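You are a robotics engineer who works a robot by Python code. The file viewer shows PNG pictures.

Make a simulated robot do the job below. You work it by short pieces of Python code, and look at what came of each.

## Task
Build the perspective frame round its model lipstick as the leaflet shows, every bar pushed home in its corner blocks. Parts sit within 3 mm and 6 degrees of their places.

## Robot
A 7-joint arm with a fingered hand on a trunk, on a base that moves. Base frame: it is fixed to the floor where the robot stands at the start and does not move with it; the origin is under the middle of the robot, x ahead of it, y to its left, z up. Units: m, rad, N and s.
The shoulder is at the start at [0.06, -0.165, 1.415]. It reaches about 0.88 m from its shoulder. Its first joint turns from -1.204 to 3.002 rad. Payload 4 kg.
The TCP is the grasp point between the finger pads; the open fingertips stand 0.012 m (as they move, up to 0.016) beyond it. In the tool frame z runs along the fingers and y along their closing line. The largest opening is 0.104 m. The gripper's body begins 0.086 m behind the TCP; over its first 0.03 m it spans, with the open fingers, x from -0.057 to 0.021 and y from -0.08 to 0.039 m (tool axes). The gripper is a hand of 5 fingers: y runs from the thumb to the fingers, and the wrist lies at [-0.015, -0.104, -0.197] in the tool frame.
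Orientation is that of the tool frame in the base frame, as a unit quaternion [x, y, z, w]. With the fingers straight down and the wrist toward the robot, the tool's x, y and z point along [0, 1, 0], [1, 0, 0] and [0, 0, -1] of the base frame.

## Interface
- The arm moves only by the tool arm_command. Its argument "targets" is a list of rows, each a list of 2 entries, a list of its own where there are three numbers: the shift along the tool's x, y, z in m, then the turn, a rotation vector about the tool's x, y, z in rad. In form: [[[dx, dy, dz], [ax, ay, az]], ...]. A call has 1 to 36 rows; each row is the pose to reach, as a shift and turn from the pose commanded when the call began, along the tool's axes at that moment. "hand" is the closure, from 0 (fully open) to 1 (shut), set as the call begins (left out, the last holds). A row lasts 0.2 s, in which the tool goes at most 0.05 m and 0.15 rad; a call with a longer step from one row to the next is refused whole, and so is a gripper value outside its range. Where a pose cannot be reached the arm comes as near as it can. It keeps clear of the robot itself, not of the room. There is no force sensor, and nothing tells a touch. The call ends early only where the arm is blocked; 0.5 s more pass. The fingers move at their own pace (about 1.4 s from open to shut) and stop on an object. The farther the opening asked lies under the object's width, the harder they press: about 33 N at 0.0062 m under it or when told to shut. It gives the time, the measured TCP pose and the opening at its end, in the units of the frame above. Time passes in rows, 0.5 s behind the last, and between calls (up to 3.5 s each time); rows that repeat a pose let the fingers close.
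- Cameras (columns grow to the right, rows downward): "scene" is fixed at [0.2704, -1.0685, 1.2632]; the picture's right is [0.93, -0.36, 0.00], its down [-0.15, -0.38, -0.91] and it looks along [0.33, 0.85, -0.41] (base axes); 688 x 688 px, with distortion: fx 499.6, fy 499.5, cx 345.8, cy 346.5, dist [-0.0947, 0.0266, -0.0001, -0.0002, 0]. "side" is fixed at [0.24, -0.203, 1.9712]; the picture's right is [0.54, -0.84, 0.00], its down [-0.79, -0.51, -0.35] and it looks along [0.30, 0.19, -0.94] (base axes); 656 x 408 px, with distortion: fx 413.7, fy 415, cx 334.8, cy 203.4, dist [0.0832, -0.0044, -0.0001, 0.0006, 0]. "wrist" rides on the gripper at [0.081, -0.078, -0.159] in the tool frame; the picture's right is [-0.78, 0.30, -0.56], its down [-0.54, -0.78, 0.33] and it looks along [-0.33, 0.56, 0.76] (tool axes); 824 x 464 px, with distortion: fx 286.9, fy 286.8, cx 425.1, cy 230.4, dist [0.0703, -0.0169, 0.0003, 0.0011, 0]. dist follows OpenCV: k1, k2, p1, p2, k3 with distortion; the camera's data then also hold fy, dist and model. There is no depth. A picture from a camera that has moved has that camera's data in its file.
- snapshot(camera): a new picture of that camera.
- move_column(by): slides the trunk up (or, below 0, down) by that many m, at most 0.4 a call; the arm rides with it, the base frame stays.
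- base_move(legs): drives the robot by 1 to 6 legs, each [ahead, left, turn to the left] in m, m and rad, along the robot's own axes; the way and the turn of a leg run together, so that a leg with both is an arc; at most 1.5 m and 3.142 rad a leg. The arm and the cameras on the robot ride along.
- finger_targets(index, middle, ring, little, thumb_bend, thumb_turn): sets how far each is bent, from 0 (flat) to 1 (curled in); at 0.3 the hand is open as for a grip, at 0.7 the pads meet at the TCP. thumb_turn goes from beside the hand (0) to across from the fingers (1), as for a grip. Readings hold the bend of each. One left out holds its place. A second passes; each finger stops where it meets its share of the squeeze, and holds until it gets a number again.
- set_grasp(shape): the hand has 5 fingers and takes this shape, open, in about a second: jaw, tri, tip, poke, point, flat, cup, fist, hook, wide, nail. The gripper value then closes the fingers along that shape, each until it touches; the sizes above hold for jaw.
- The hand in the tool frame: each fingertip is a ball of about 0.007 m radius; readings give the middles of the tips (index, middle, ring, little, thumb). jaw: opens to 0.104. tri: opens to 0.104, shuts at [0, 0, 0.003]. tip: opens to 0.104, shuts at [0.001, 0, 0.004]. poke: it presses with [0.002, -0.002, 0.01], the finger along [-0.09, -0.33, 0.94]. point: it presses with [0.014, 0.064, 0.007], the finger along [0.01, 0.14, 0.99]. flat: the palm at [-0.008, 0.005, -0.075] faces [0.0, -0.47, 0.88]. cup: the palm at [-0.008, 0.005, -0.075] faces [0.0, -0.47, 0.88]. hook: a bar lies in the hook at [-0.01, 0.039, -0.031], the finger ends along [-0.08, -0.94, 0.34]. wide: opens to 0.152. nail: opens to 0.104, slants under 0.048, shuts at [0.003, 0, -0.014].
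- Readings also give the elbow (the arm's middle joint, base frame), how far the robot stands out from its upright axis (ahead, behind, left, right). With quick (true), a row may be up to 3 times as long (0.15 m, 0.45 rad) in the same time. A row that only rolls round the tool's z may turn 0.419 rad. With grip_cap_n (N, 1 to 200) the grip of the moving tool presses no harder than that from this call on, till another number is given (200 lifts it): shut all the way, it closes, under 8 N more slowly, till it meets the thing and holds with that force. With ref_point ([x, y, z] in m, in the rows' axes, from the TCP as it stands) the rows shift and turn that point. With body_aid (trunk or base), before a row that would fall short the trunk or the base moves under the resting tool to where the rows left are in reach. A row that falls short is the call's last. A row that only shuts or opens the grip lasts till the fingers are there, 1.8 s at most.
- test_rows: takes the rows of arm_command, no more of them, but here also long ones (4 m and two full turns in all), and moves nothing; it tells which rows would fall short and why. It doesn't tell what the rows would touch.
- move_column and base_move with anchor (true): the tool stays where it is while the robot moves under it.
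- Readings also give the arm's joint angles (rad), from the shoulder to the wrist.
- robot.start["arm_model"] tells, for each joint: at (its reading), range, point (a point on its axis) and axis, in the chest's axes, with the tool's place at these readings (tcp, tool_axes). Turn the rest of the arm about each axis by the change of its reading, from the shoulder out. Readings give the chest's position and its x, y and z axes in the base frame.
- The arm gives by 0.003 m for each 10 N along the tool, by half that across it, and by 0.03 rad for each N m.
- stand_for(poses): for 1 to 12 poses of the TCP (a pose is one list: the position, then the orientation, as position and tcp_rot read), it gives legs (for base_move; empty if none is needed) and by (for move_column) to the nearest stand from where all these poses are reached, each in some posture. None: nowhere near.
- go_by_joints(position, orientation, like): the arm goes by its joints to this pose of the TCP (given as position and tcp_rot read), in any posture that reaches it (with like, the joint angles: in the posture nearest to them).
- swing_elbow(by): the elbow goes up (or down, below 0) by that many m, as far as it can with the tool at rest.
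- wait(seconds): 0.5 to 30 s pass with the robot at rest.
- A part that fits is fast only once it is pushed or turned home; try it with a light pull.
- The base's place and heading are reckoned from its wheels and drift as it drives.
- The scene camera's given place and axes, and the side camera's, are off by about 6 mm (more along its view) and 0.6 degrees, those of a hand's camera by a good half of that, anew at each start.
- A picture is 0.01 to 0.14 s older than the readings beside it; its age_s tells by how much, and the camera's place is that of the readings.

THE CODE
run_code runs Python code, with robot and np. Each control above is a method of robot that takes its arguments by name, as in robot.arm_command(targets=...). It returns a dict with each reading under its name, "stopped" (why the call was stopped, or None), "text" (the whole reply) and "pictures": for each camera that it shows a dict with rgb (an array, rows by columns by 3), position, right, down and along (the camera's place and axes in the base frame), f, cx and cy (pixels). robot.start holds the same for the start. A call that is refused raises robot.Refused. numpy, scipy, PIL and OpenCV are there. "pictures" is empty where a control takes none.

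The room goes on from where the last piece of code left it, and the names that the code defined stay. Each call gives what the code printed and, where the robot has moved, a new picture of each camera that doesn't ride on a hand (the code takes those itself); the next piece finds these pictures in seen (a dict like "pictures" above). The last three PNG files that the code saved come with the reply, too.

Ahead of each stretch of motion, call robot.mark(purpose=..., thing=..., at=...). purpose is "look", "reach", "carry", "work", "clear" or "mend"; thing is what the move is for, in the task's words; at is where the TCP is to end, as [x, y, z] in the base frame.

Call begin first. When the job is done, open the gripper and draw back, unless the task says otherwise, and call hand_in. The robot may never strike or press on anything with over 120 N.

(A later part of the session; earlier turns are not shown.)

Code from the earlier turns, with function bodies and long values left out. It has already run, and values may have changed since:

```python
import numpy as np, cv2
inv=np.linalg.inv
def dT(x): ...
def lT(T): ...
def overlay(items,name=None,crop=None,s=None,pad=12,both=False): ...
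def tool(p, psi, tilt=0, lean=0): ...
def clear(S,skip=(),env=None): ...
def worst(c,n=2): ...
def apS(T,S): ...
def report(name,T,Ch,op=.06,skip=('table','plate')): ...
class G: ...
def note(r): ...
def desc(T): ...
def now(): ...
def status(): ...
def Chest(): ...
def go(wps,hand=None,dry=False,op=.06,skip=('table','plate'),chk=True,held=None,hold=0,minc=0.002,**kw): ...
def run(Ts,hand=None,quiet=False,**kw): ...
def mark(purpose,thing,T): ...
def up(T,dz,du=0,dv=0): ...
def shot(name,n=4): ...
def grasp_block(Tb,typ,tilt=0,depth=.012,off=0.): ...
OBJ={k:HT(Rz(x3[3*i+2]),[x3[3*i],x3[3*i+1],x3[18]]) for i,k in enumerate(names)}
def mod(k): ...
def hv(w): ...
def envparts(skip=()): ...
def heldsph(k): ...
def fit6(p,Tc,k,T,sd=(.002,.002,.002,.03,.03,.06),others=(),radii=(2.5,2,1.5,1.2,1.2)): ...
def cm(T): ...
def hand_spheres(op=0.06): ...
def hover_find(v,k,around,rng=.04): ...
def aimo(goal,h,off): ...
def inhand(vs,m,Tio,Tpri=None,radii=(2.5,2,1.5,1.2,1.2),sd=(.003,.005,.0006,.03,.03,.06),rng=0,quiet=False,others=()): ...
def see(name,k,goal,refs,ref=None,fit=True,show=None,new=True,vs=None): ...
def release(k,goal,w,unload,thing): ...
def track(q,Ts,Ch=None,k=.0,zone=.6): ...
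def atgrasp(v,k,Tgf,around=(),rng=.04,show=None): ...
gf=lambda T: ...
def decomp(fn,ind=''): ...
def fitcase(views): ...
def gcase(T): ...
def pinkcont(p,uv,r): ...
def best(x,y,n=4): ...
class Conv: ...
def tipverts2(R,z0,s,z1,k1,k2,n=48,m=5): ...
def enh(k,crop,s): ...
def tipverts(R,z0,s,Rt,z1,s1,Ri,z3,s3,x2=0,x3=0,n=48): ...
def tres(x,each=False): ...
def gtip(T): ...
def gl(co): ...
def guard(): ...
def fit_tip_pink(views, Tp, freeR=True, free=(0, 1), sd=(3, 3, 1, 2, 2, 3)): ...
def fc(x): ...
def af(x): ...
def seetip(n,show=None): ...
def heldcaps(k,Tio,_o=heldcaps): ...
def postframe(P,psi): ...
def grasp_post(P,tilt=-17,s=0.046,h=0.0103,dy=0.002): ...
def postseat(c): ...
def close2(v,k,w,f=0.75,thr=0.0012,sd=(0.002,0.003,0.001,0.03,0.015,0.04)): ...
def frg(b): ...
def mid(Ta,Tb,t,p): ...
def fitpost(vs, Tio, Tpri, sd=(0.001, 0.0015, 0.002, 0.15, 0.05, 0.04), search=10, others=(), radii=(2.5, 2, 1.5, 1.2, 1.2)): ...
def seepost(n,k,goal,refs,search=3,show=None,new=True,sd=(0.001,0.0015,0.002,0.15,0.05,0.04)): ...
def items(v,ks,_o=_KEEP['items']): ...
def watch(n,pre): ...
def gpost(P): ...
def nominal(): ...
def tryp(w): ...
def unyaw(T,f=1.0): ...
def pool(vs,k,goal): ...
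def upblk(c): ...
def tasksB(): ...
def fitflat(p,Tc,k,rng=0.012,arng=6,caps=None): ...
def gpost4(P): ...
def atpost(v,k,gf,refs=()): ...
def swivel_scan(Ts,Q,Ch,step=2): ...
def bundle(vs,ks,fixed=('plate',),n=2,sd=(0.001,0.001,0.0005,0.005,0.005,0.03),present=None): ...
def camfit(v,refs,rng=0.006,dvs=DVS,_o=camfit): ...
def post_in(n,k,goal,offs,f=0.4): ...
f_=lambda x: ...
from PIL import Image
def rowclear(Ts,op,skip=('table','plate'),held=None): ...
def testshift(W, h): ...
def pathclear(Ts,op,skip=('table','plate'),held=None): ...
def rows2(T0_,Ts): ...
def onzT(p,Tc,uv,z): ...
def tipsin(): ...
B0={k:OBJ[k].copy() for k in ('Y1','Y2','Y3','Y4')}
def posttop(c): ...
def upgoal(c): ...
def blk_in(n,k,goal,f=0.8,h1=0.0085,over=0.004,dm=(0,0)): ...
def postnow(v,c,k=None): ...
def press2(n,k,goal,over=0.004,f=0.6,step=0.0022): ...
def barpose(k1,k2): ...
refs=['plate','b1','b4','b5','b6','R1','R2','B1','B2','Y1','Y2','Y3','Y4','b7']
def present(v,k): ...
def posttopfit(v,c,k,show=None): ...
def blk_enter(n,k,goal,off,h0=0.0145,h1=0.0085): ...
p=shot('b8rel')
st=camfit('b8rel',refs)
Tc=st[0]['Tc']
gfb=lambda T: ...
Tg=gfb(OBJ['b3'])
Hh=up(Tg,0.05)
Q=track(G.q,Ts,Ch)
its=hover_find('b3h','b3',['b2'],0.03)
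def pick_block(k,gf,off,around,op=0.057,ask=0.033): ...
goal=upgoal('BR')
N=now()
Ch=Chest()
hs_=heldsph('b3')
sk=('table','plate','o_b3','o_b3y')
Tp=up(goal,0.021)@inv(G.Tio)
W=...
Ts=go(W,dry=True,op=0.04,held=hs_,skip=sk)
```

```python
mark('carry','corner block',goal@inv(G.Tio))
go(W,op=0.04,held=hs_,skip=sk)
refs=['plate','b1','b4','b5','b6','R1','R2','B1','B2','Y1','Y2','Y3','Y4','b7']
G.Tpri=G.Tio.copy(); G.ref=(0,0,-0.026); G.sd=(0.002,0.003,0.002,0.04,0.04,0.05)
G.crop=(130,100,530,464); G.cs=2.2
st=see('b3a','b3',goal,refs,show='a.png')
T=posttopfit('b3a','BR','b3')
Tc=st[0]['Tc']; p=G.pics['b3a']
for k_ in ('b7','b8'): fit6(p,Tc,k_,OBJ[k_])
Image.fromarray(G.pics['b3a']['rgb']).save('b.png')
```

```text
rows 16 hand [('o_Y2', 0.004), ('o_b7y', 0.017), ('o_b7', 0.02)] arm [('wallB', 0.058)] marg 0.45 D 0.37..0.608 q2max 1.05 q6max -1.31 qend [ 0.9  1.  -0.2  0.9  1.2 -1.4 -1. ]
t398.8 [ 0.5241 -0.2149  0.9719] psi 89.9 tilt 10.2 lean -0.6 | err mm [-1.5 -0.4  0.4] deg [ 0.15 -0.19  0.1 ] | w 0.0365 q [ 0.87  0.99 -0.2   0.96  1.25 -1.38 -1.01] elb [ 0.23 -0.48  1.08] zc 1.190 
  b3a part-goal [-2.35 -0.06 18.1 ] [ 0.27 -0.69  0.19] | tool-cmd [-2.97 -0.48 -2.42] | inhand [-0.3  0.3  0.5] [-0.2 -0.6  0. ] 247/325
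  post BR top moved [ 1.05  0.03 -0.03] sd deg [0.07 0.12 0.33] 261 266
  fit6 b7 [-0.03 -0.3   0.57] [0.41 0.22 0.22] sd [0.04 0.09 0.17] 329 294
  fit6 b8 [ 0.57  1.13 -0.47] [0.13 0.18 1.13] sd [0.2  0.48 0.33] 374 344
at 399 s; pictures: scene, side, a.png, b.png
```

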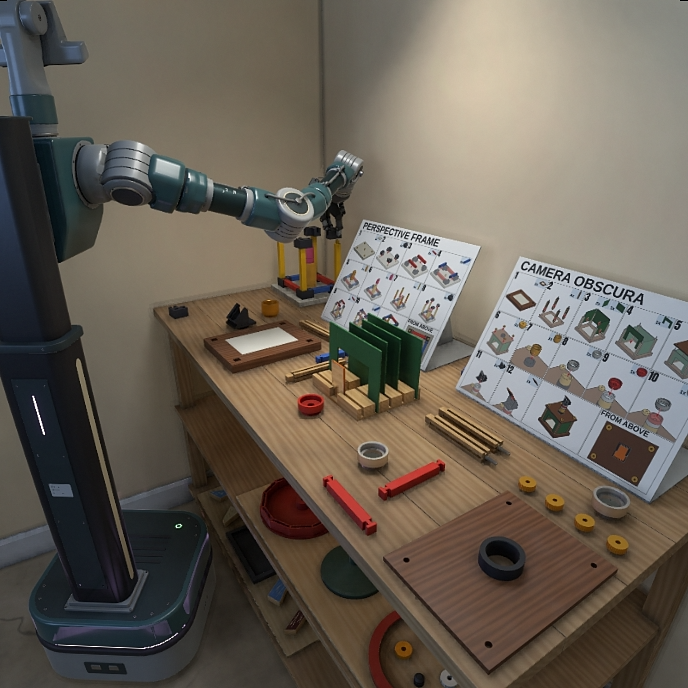

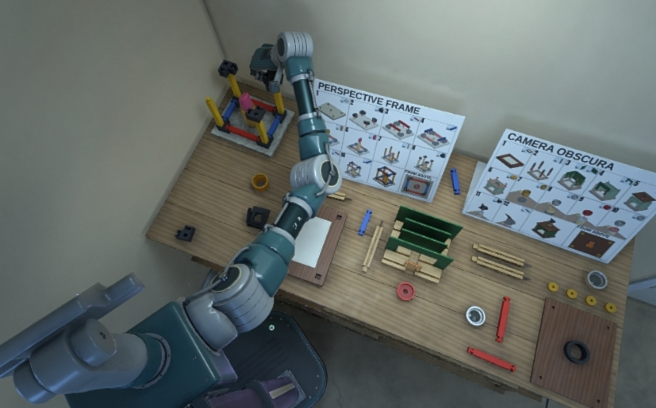

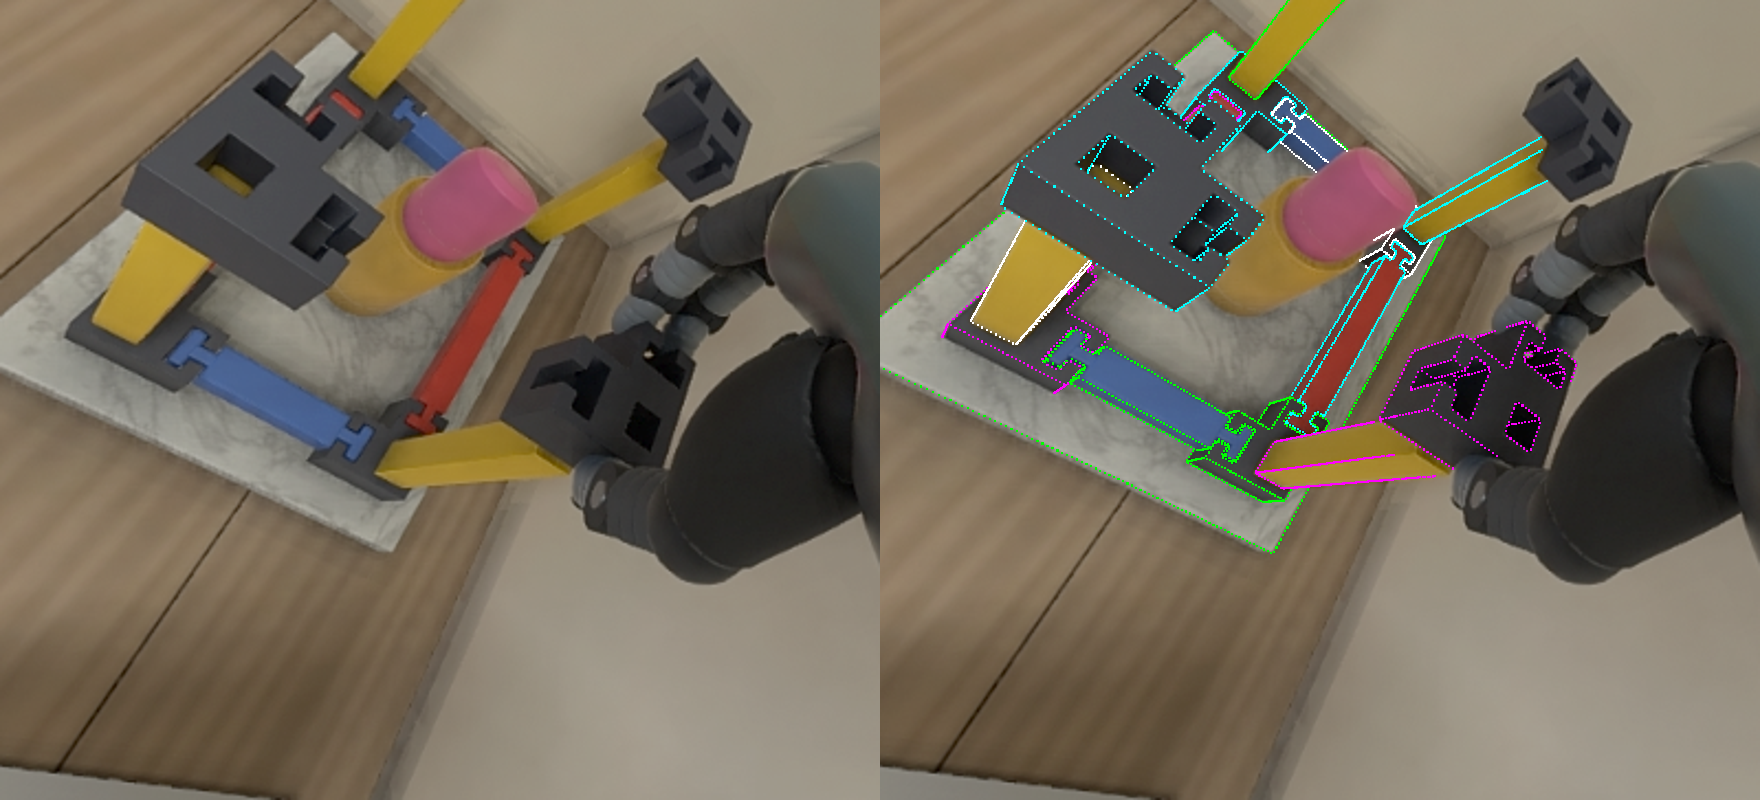

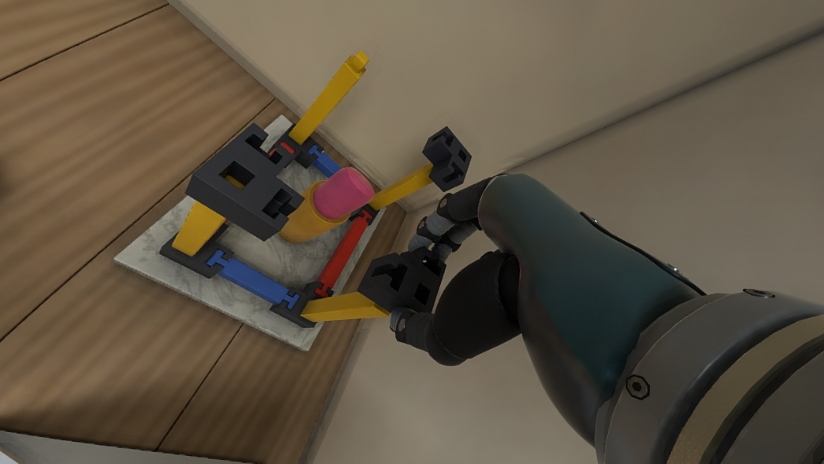

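```python
OBJ['Y2']=OBJ['Y2']@dT(0.7*lT(inv(OBJ['Y2'])@T)); goal=upgoal('BR')
mark('work','corner block',goal@inv(G.Tio))
go([(aimo(goal,0.0150,[-2.2,-0.6,-2.2]),0,0.15)],chk=False,hold=1,quiet=True)
st=see('b3b','b3',goal,refs,show='a.png',vs=['b3a']); status()
posttopfit('b3b','BR','b3');
```

```text
b3b part-goal [ 0.21 -1.19 15.2 ] [0.04 0.21 0.13] | tool-cmd [-1.91 -1.76 -2.04] | inhand [-0.3  0.3  0.5] [-0.1 -0.6  0.1] 493/650
t399.4 [ 0.5281 -0.2155  0.9675] psi 89.9 tilt 9.5 lean -0.3 | err mm [-0.  -1.3 -0.7] deg [ 0.16 -0.16  0.27] | w 0.0365 q [ 0.9   0.98 -0.22  0.91  1.25 -1.39 -1.03] elb [ 0.23 -0.47  1.08] zc 1.190 
  post BR top moved [ 0.73  0.29 -0.  ] sd deg [0.08 0.13 0.35] 248 262
at 399 s; pictures: scene, side, a.png
```

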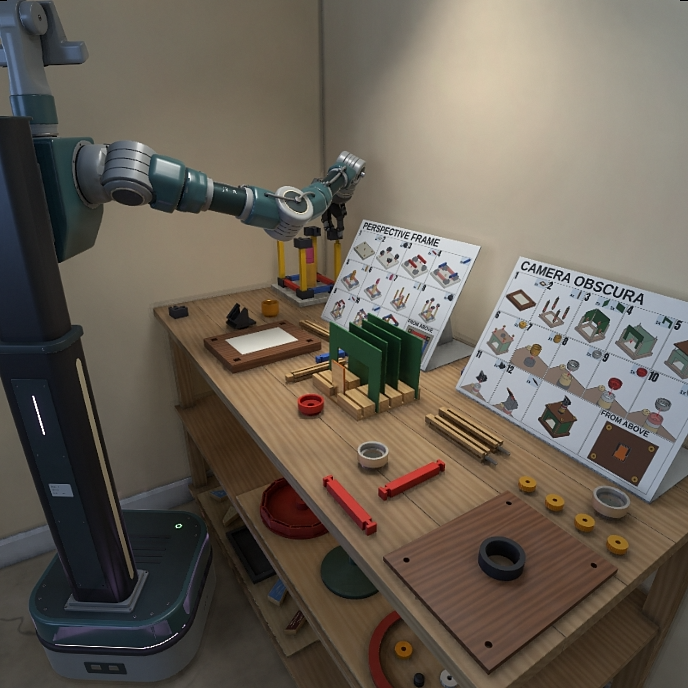

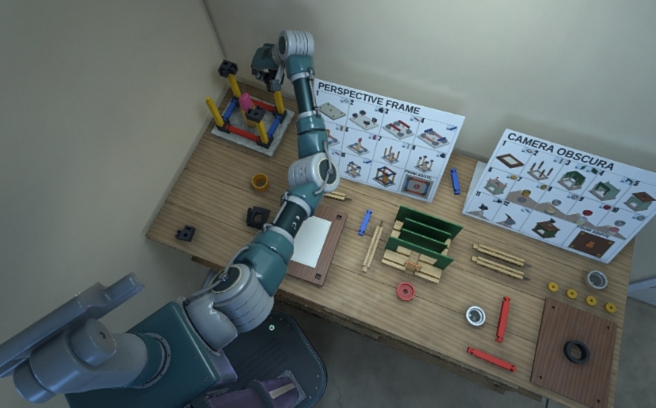

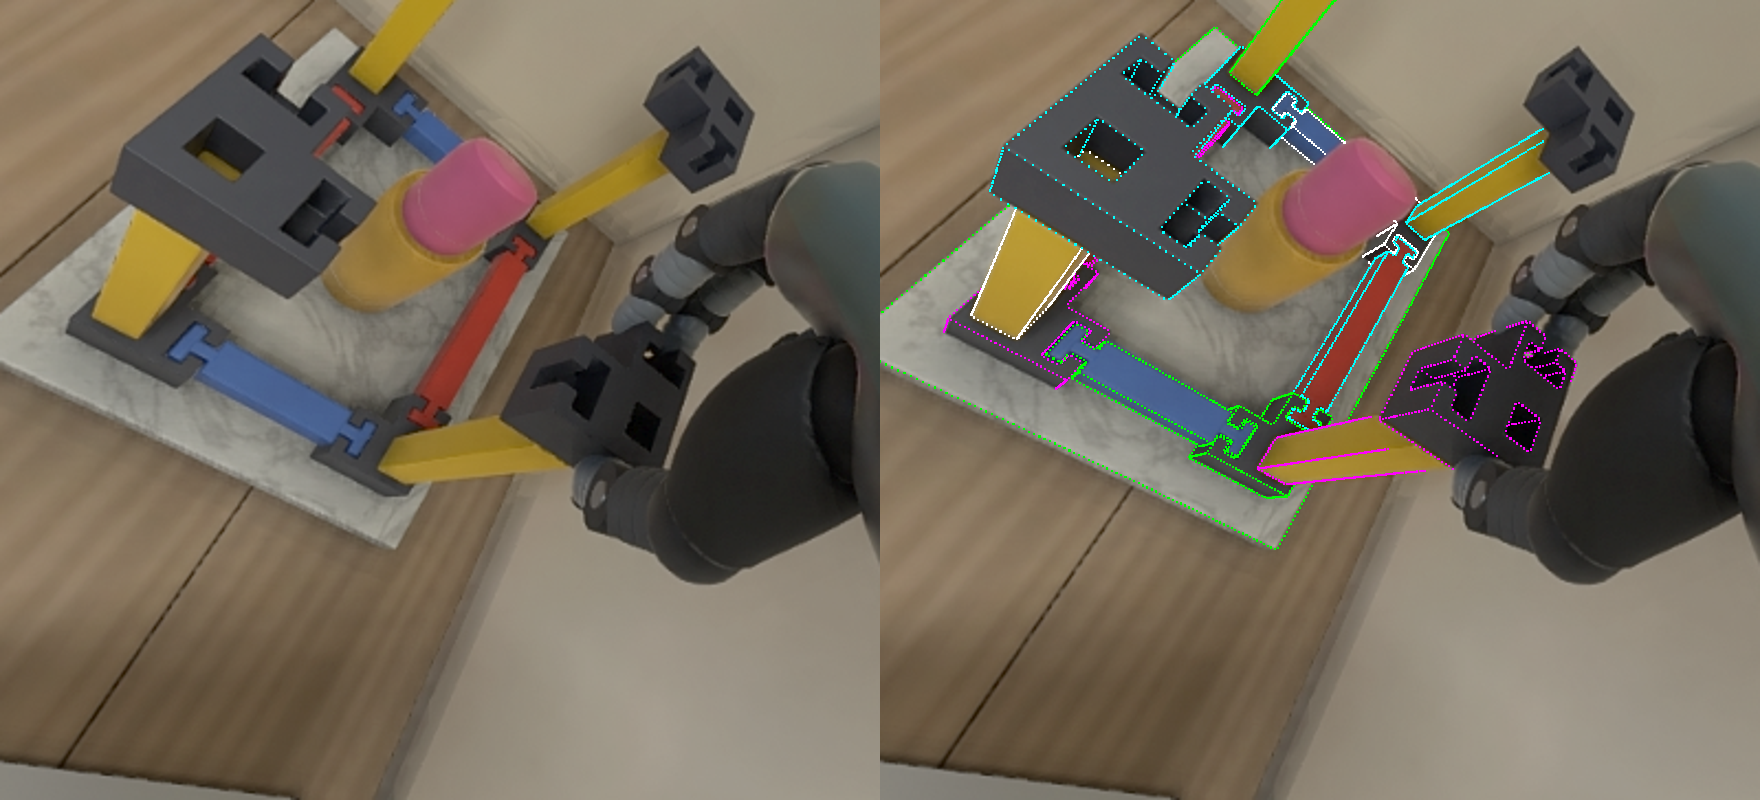

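```python
ok=blk_enter('b3i','b3',goal,[-2.4,-1.3,-2.1]); print(ok)
if ok: press2('b3ib','b3',goal,over=0.0045)
```

```text
b3i part-goal [ 2.14  0.48 12.31] [-0.47  0.96 -0.34] | tool-cmd [-0.07 -0.79  1.49] | inhand [-0.5  0.4  0.3] [0.2 0.6 0. ] 244/324
t401.0 [ 0.5295 -0.213   0.9642] psi 89.3 tilt 9.8 lean -0.1 | err mm [1.2 0.4 2.7] deg [-0.02 -0.27 -0.19] | w 0.0368 q [ 0.9   0.97 -0.22  0.9   1.23 -1.38 -1.03] elb [ 0.23 -0.47  1.08] zc 1.190 
False
at 401 s; pictures: scene, side, a.png
```

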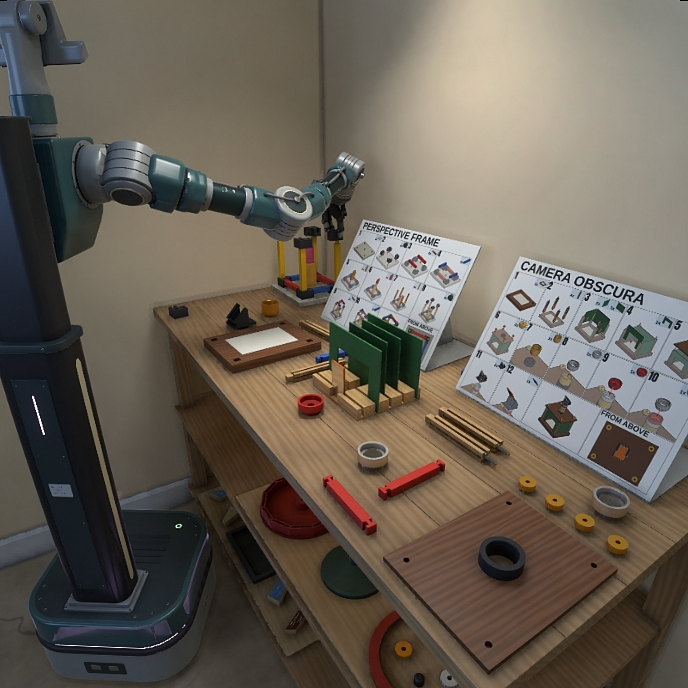

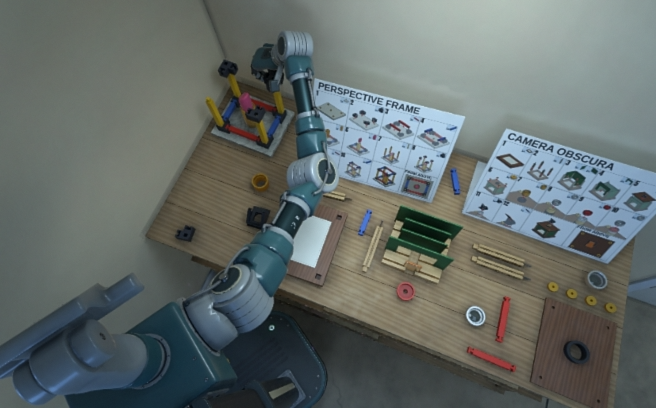

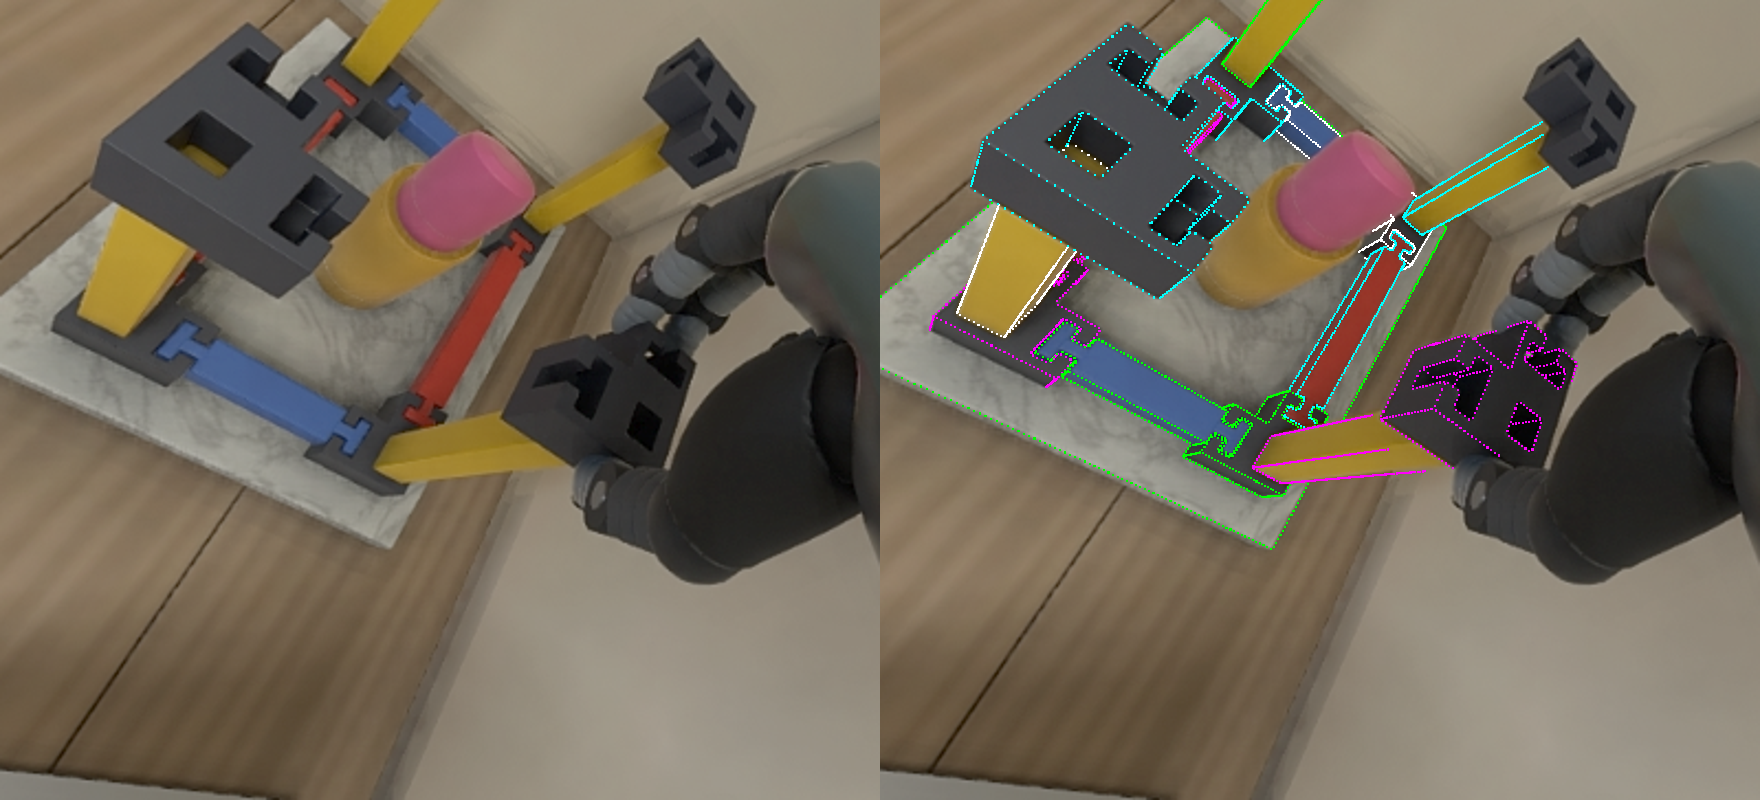

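```python
mark('mend','corner block',goal@inv(G.Tio))
A=aimo(goal,0.0138,[-0.7,-1.0,-2.0])
run([up(now(),0.004),A,A],quiet=True)
st=see('b3j','b3',goal,refs,show='a.png'); status()
```

```text
b3j part-goal [ 0.81 -0.05 15.81] [ 0.23 -1.13  0.17] | tool-cmd [-0.12 -1.04  0.18] | inhand [-0.3  0.3  0.4] [-0.1 -0.7  0.1] 256/327
t401.7 [ 0.5283 -0.2134  0.9677] psi 89.8 tilt 10.6 lean -0.5 | err mm [1.8 0.5 1.2] deg [-0.05 -0.07 -0.02] | w 0.0366 q [ 0.88  0.98 -0.21  0.94  1.24 -1.37 -1.03] elb [ 0.23 -0.48  1.08] zc 1.189
at 402 s; pictures: scene, side, a.png
```

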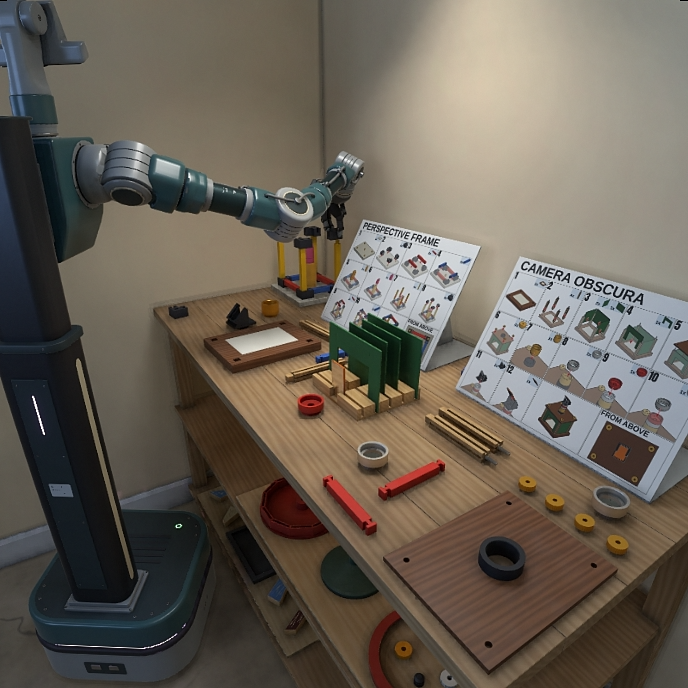

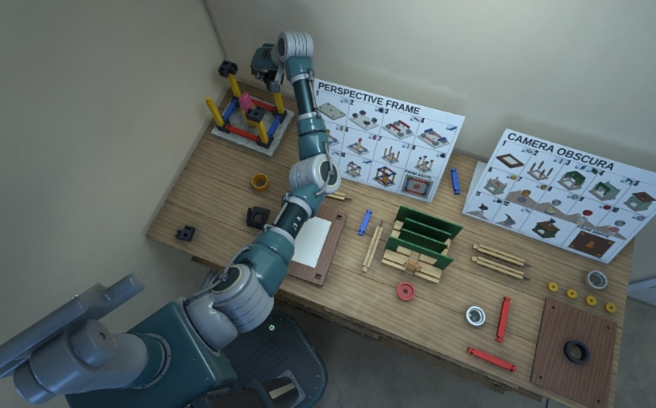

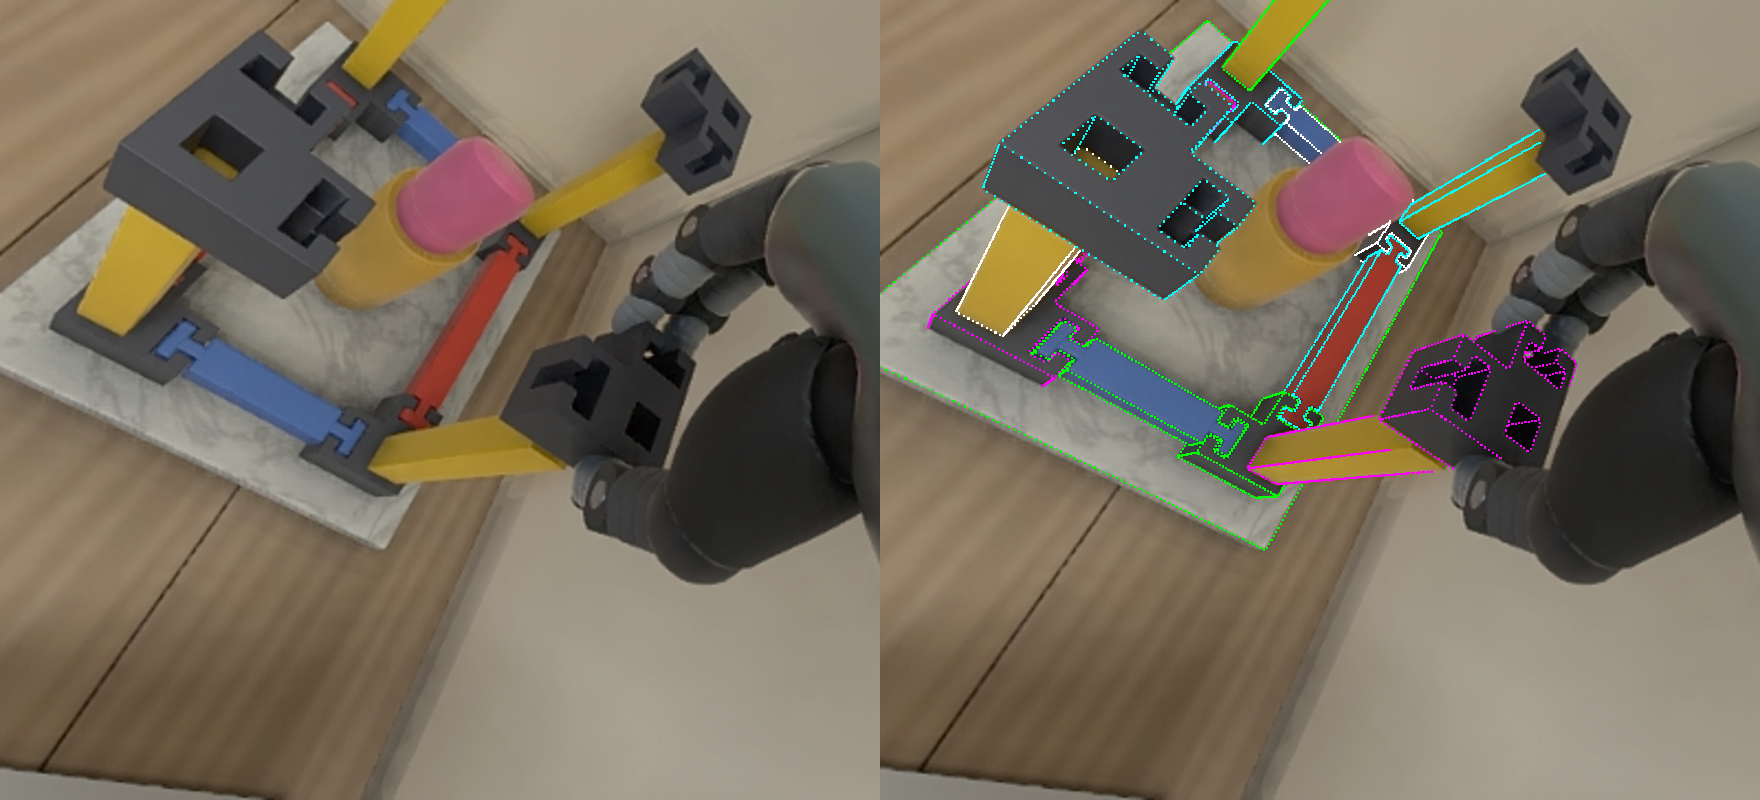

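```python
mark('work','corner block',goal@inv(G.Tio))
A=up(now(),0,-0.0003,0)
run([up(A,-0.0008),up(A,-0.002),up(A,-0.002)],quiet=True)
st=see('b3k','b3',goal,refs); status()
e=G.off[0]
if abs(e[:2]).max()<1.0:
    A=now(); dd=e[2]/1000-0.0088
    run([up(A,-dd*x) for x in (0.2,0.45,0.75,1)],quiet=True)
    see('b3l','b3',goal,refs,show='a.png'); status()
    if G.off[0][2]<10.6: press2('b3ib','b3',goal,over=0.0045)
```

```text
b3k part-goal [ 0.22 -0.51 11.59] [ 0.26 -0.96  0.18] | tool-cmd [-0.39 -1.54 -1.97] | inhand [-0.3  0.4  0.5] [-0.1 -0.6  0.1] 248/327
t402.4 [ 0.5286 -0.2135  0.9644] psi 89.8 tilt 10.6 lean -0.5 | err mm [ 2.4  0.3 -0.1] deg [-0.05 -0.07 -0.02] | w 0.0366 q [ 0.87  0.98 -0.2   0.94  1.25 -1.37 -1.03] elb [ 0.24 -0.48  1.08] zc 1.189 
  b3l part-goal [ 0.54 -0.27 10.28] [ 0.29 -0.93  0.16] | tool-cmd [-0.05 -1.32 -0.47] | inhand [-0.3  0.4  0.5] [-0.2 -0.6  0.1] 249/327
t403.6 [ 0.528  -0.2137  0.9632] psi 89.8 tilt 10.6 lean -0.5 | err mm [1.8 0.1 1.5] deg [-0.05 -0.07 -0.02] | w 0.0366 q [ 0.86  0.98 -0.2   0.94  1.25 -1.36 -1.03] elb [ 0.23 -0.48  1.08] zc 1.189 
  b3ib part-goal [-1.44 -0.88  0.26] [-0.04 -0.68  0.29] | tool-cmd [-1.8  -2.07  3.74] | inhand [-0.5  0.5  0.1] [ 0.3 -0.1 -0.1] 237/324
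t405.1 [ 0.5265 -0.2143  0.952 ] psi 90.0 tilt 10.8 lean -0.6 | err mm [ 0.6 -0.6  5. ] deg [ 0.03 -0.31  0.1 ] | w 0.0365 q [ 0.83  0.98 -0.19  0.95  1.25 -1.34 -1.03] elb [ 0.23 -0.48  1.07] zc 1.190
at 405 s; pictures: scene, side, a.png
```

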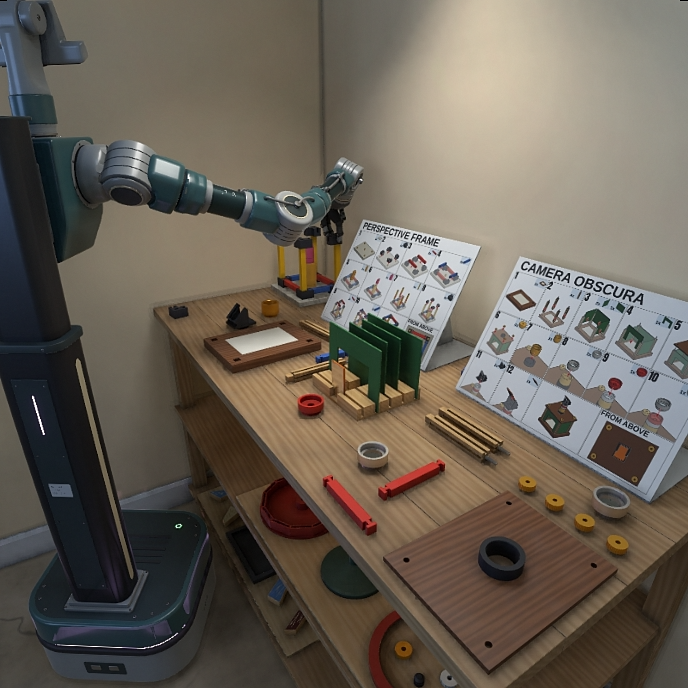

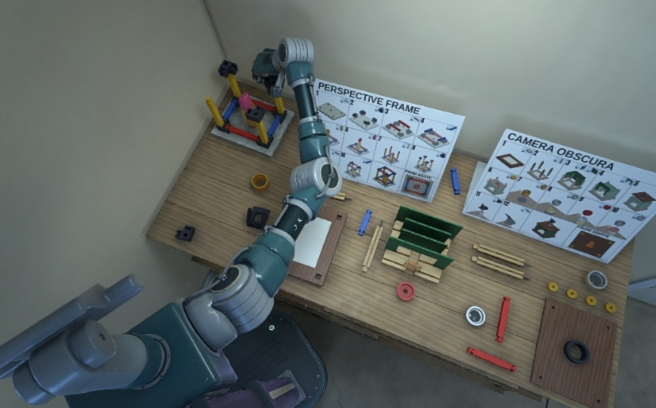

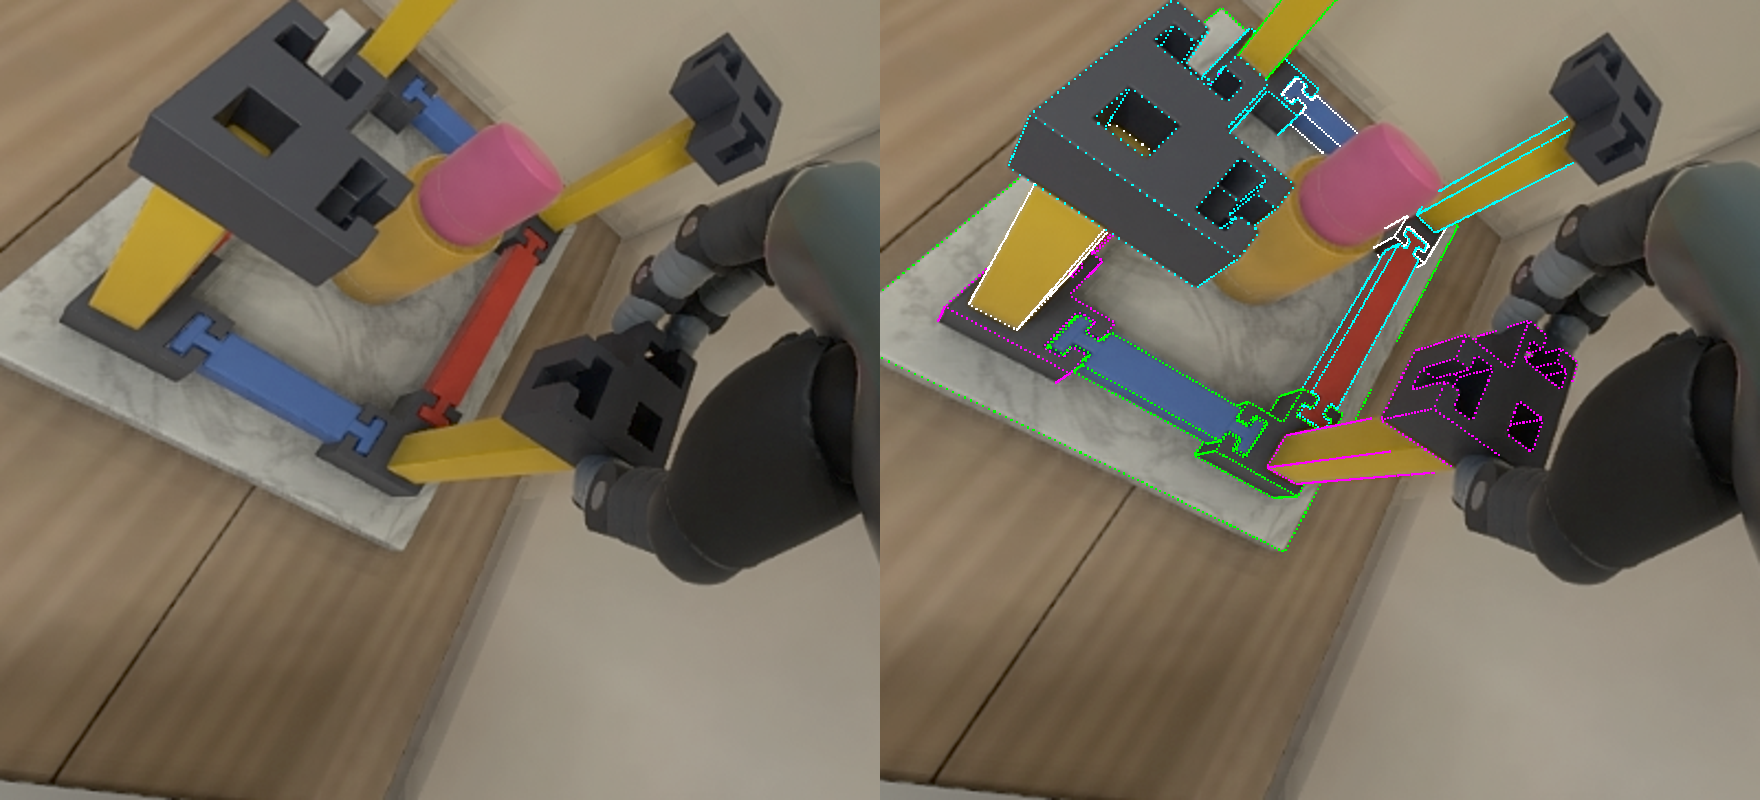

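```python
OBJ['Y2']=B0['Y2']@dT([0,0,0,0,0,0]); OBJ['Y2'][2,3]+=0.0005; goal=upgoal('BR')
release('b3',goal,0.058,0.004,'corner block'); status()
p=shot('b3rel')
st=camfit('b3rel',refs); Tc=st[0]['Tc']
T,its=fit6(p,Tc,'b3',OBJ['b3']); overlay(its,'a.png',s=3,pad=50,both=True)
envparts(skip=('tip','case'))
N=now(); Ch=Chest()
gfb=lambda T: grasp_block(T,90,-21,off=-0.002)
Tg=gfb(OBJ['b2']); print(desc(Tg)); Hh=up(Tg,0.05)
report('b2',Tg,Ch,0.057,skip=('table','plate','o_b2','o_b2y'))
report('FL',gfb(upgoal('FL')),Ch,0.058,skip=('table','plate','o_b2','o_b2y'))
W=[(up(N,0.048,0,0),0.018,0.6),(tool([.34,-.185,1.0],92,2),0.06,1),(up(Tg,0.10,0.04,-0.01),0.05,1),(Hh,0,0.5)]
Ts=go(W,dry=True,op=0.056,skip=('table','plate','o_b3','o_b3y'))
rowclear(Ts,0.056)
Q=track(G.q,Ts,Ch); swivel_scan(Ts[::2],Q[::2],Ch)
```

```text
t406.2 [ 0.5258 -0.2141  0.951 ] psi 89.8 tilt 10.7 lean -0.6 | err mm [-0.1 -0.4  0. ] deg [ 0.05 -0.19 -0.01] | w 0.0555 q [ 0.83  0.98 -0.19  0.95  1.25 -1.35 -1.03] elb [ 0.23 -0.48  1.07] zc 1.189 
  fit6 b3 [ 0.45 -0.14 -0.16] [-0.24  0.15  0.27] sd [0.15 0.16 0.26] 274 260
[ 0.04   -0.1148  0.7773] psi 98.2 tilt -21.0 lean -0.0
b2 D0.411 [('wallL', 0.071), ('holder', 0.093)]  | q6+1 sw -120..20 best 0 [ 0.   0.   0.1  1.9 -2.4  1.7  2.6] c0.03 | q6-1 sw -120..20 best -30 [ 0.1  0.5 -0.2  1.9  1.  -1.3 -0.2] c0.04
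FL D0.515 [('o_Y4', 0.013), ('o_b8', 0.027)]  | q6+1 sw -110..50 best -90 [ 1.5  1.  -1.7  1.5 -2.3  1.1 -1.3] c0.12 | q6-1 sw -110..50 best -90 [ 1.5  1.  -1.7  1.5  0.9 -1.1  1.8] c0.12
  rows 17 hand [('o_Y2', 0.018), ('o_b7', 0.03), ('o_b7y', 0.03)] arm [('wallB', 0.059)] marg 0.48 D 0.38..0.604 q2max 1.07 q6max -1.25 qend [ 0.2  0.7 -0.4  2.   1.1 -1.3 -0. ]
  test: every row is in reach
fingertips at the last pose, as now bent (base frame): [[0.262, 0.416, 0.826], [0.277, 0.421, 0.82], [0.327, 0.395, 0.873], [0.34, 0.397, 0.875], [0.296, 0.35, 0.824]]
    1 [ 0.5259 -0.2137  0.9649] psi 89.9 tilt 10.5 lean -0.6 [('o_b3', 0.007)]
   [ 0.53 -0.21  0.96] pred [ 0.24 -0.48  1.08] worst 0.059 wallB [ 0.24 -0.49  1.09]
   [ 0.41 -0.2   1.  ] pred [ 0.23 -0.53  1.06] worst 0.12 holder [ 0.19 -0.41  0.99]
   [ 0.24 -0.16  0.95] pred [ 0.2  -0.54  1.02] worst 0.074 holder [ 0.13 -0.44  0.93]
   [ 0.09 -0.13  0.88] pred [ 0.16 -0.52  0.95] worst 0.033 wood [ 0.05 -0.44  0.87]
   [ 0.04 -0.11  0.83] pred [ 0.13 -0.52  0.93] worst 0.027 wood [ 0.04 -0.48  0.87]
at 406 s; pictures: scene, side, a.png
```

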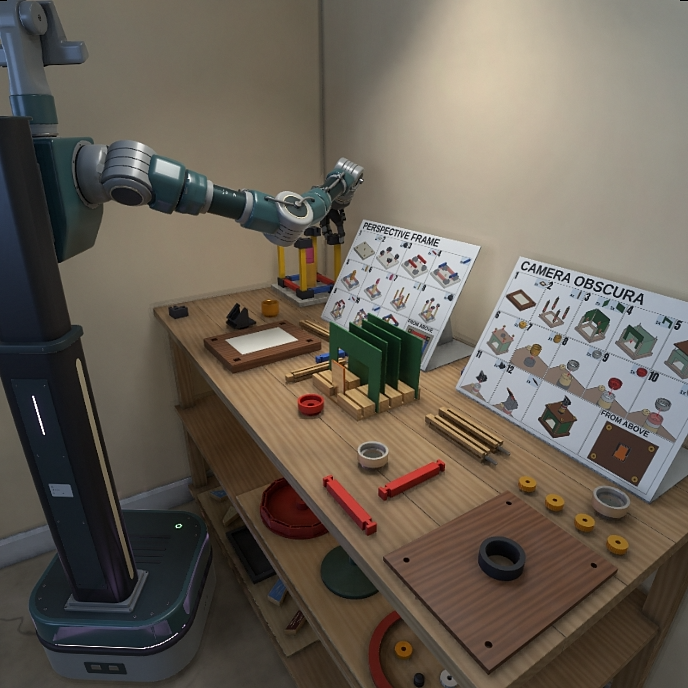

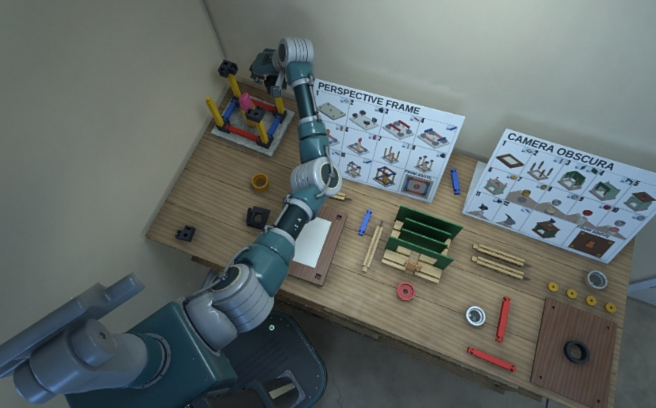

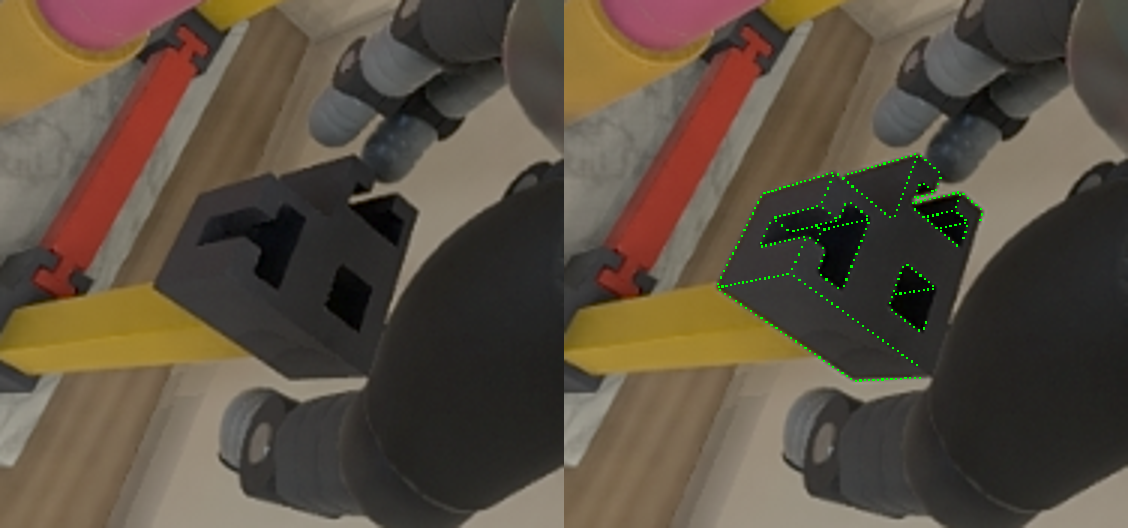

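```python
for tl in (-21,-18,-15):
    g_=lambda T: grasp_block(T,90,tl,off=-0.002)
    hs=hand_spheres(0.057); m_=(hs[:,0]<-0.02)&(hs[:,2]>-0.07)
    print(tl,worst(clear(apS(g_(OBJ['b2']),hs[m_]),('plate',)),3),{k:round(v,3) for k,v in clear(apS(g_(upgoal('FL')),hs),()).items() if k in('wallL','o_b8','o_b8y','tip2')})
gfb=lambda T: grasp_block(T,90,-19,off=-0.002)
Tg=gfb(OBJ['b2']); Hh=up(Tg,0.05)
W=[(up(N,0.048,0,0),0.018,0.6),(tool([.34,-.185,1.0],92,2),0.06,1),(up(Tg,0.10,0.04,-0.01),0.05,1),(Hh,0,0.5)]
mark('reach','corner block',Tg)
go(W,op=0.056,skip=('table','plate','o_b3','o_b3y'))
its=hover_find('b2h','b2',[],0.03)
overlay(its,'a.png',s=3,pad=70,both=True)
Image.fromarray(G.pics['b2h']['rgb']).save('b.png')
```

```text
-21 [('o_b2', 0.007), ('o_b2y', 0.014), ('table', 0.022)] {'wallL': np.float64(0.032), 'tip2': np.float64(0.04), 'o_b8': np.float64(0.027), 'o_b8y': np.float64(0.045)}
-18 [('o_b2', 0.008), ('o_b2y', 0.014), ('table', 0.025)] {'wallL': np.float64(0.021), 'tip2': np.float64(0.042), 'o_b8': np.float64(0.028), 'o_b8y': np.float64(0.045)}
-15 [('o_b2', 0.01), ('o_b2y', 0.014), ('table', 0.027)] {'wallL': np.float64(0.011), 'tip2': np.float64(0.045), 'o_b8': np.float64(0.028), 'o_b8y': np.float64(0.045)}
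  rows 17 hand [('o_Y2', 0.018), ('o_b7', 0.03), ('o_b7y', 0.03)] arm [('wallB', 0.059)] marg 0.46 D 0.38..0.604 q2max 1.07 q6max -1.25 qend [ 0.2  0.7 -0.4  2.   1.1 -1.3 -0. ]
t410.7 [ 0.0426 -0.1145  0.8242] psi 98.1 tilt -18.9 lean -0.3 | err mm [ 2.7  0.4 -3.1] deg [ 0.28 -0.05 -0.09] | w 0.0581 q [ 0.18  0.68 -0.37  2.03  1.09 -1.24 -0.02] elb [ 0.13 -0.52  0.93] zc 1.189 
   coarse [-0.0004  0.0003 -0.6   ] score 0.42
   b2 moved [-0.02 -0.   -0.  ] [ 0.    0.   -0.09] inl 198 292 tool-cmd [ 0.6  0.6 -3.4]
at 411 s; pictures: scene, side, a.png, b.png
```

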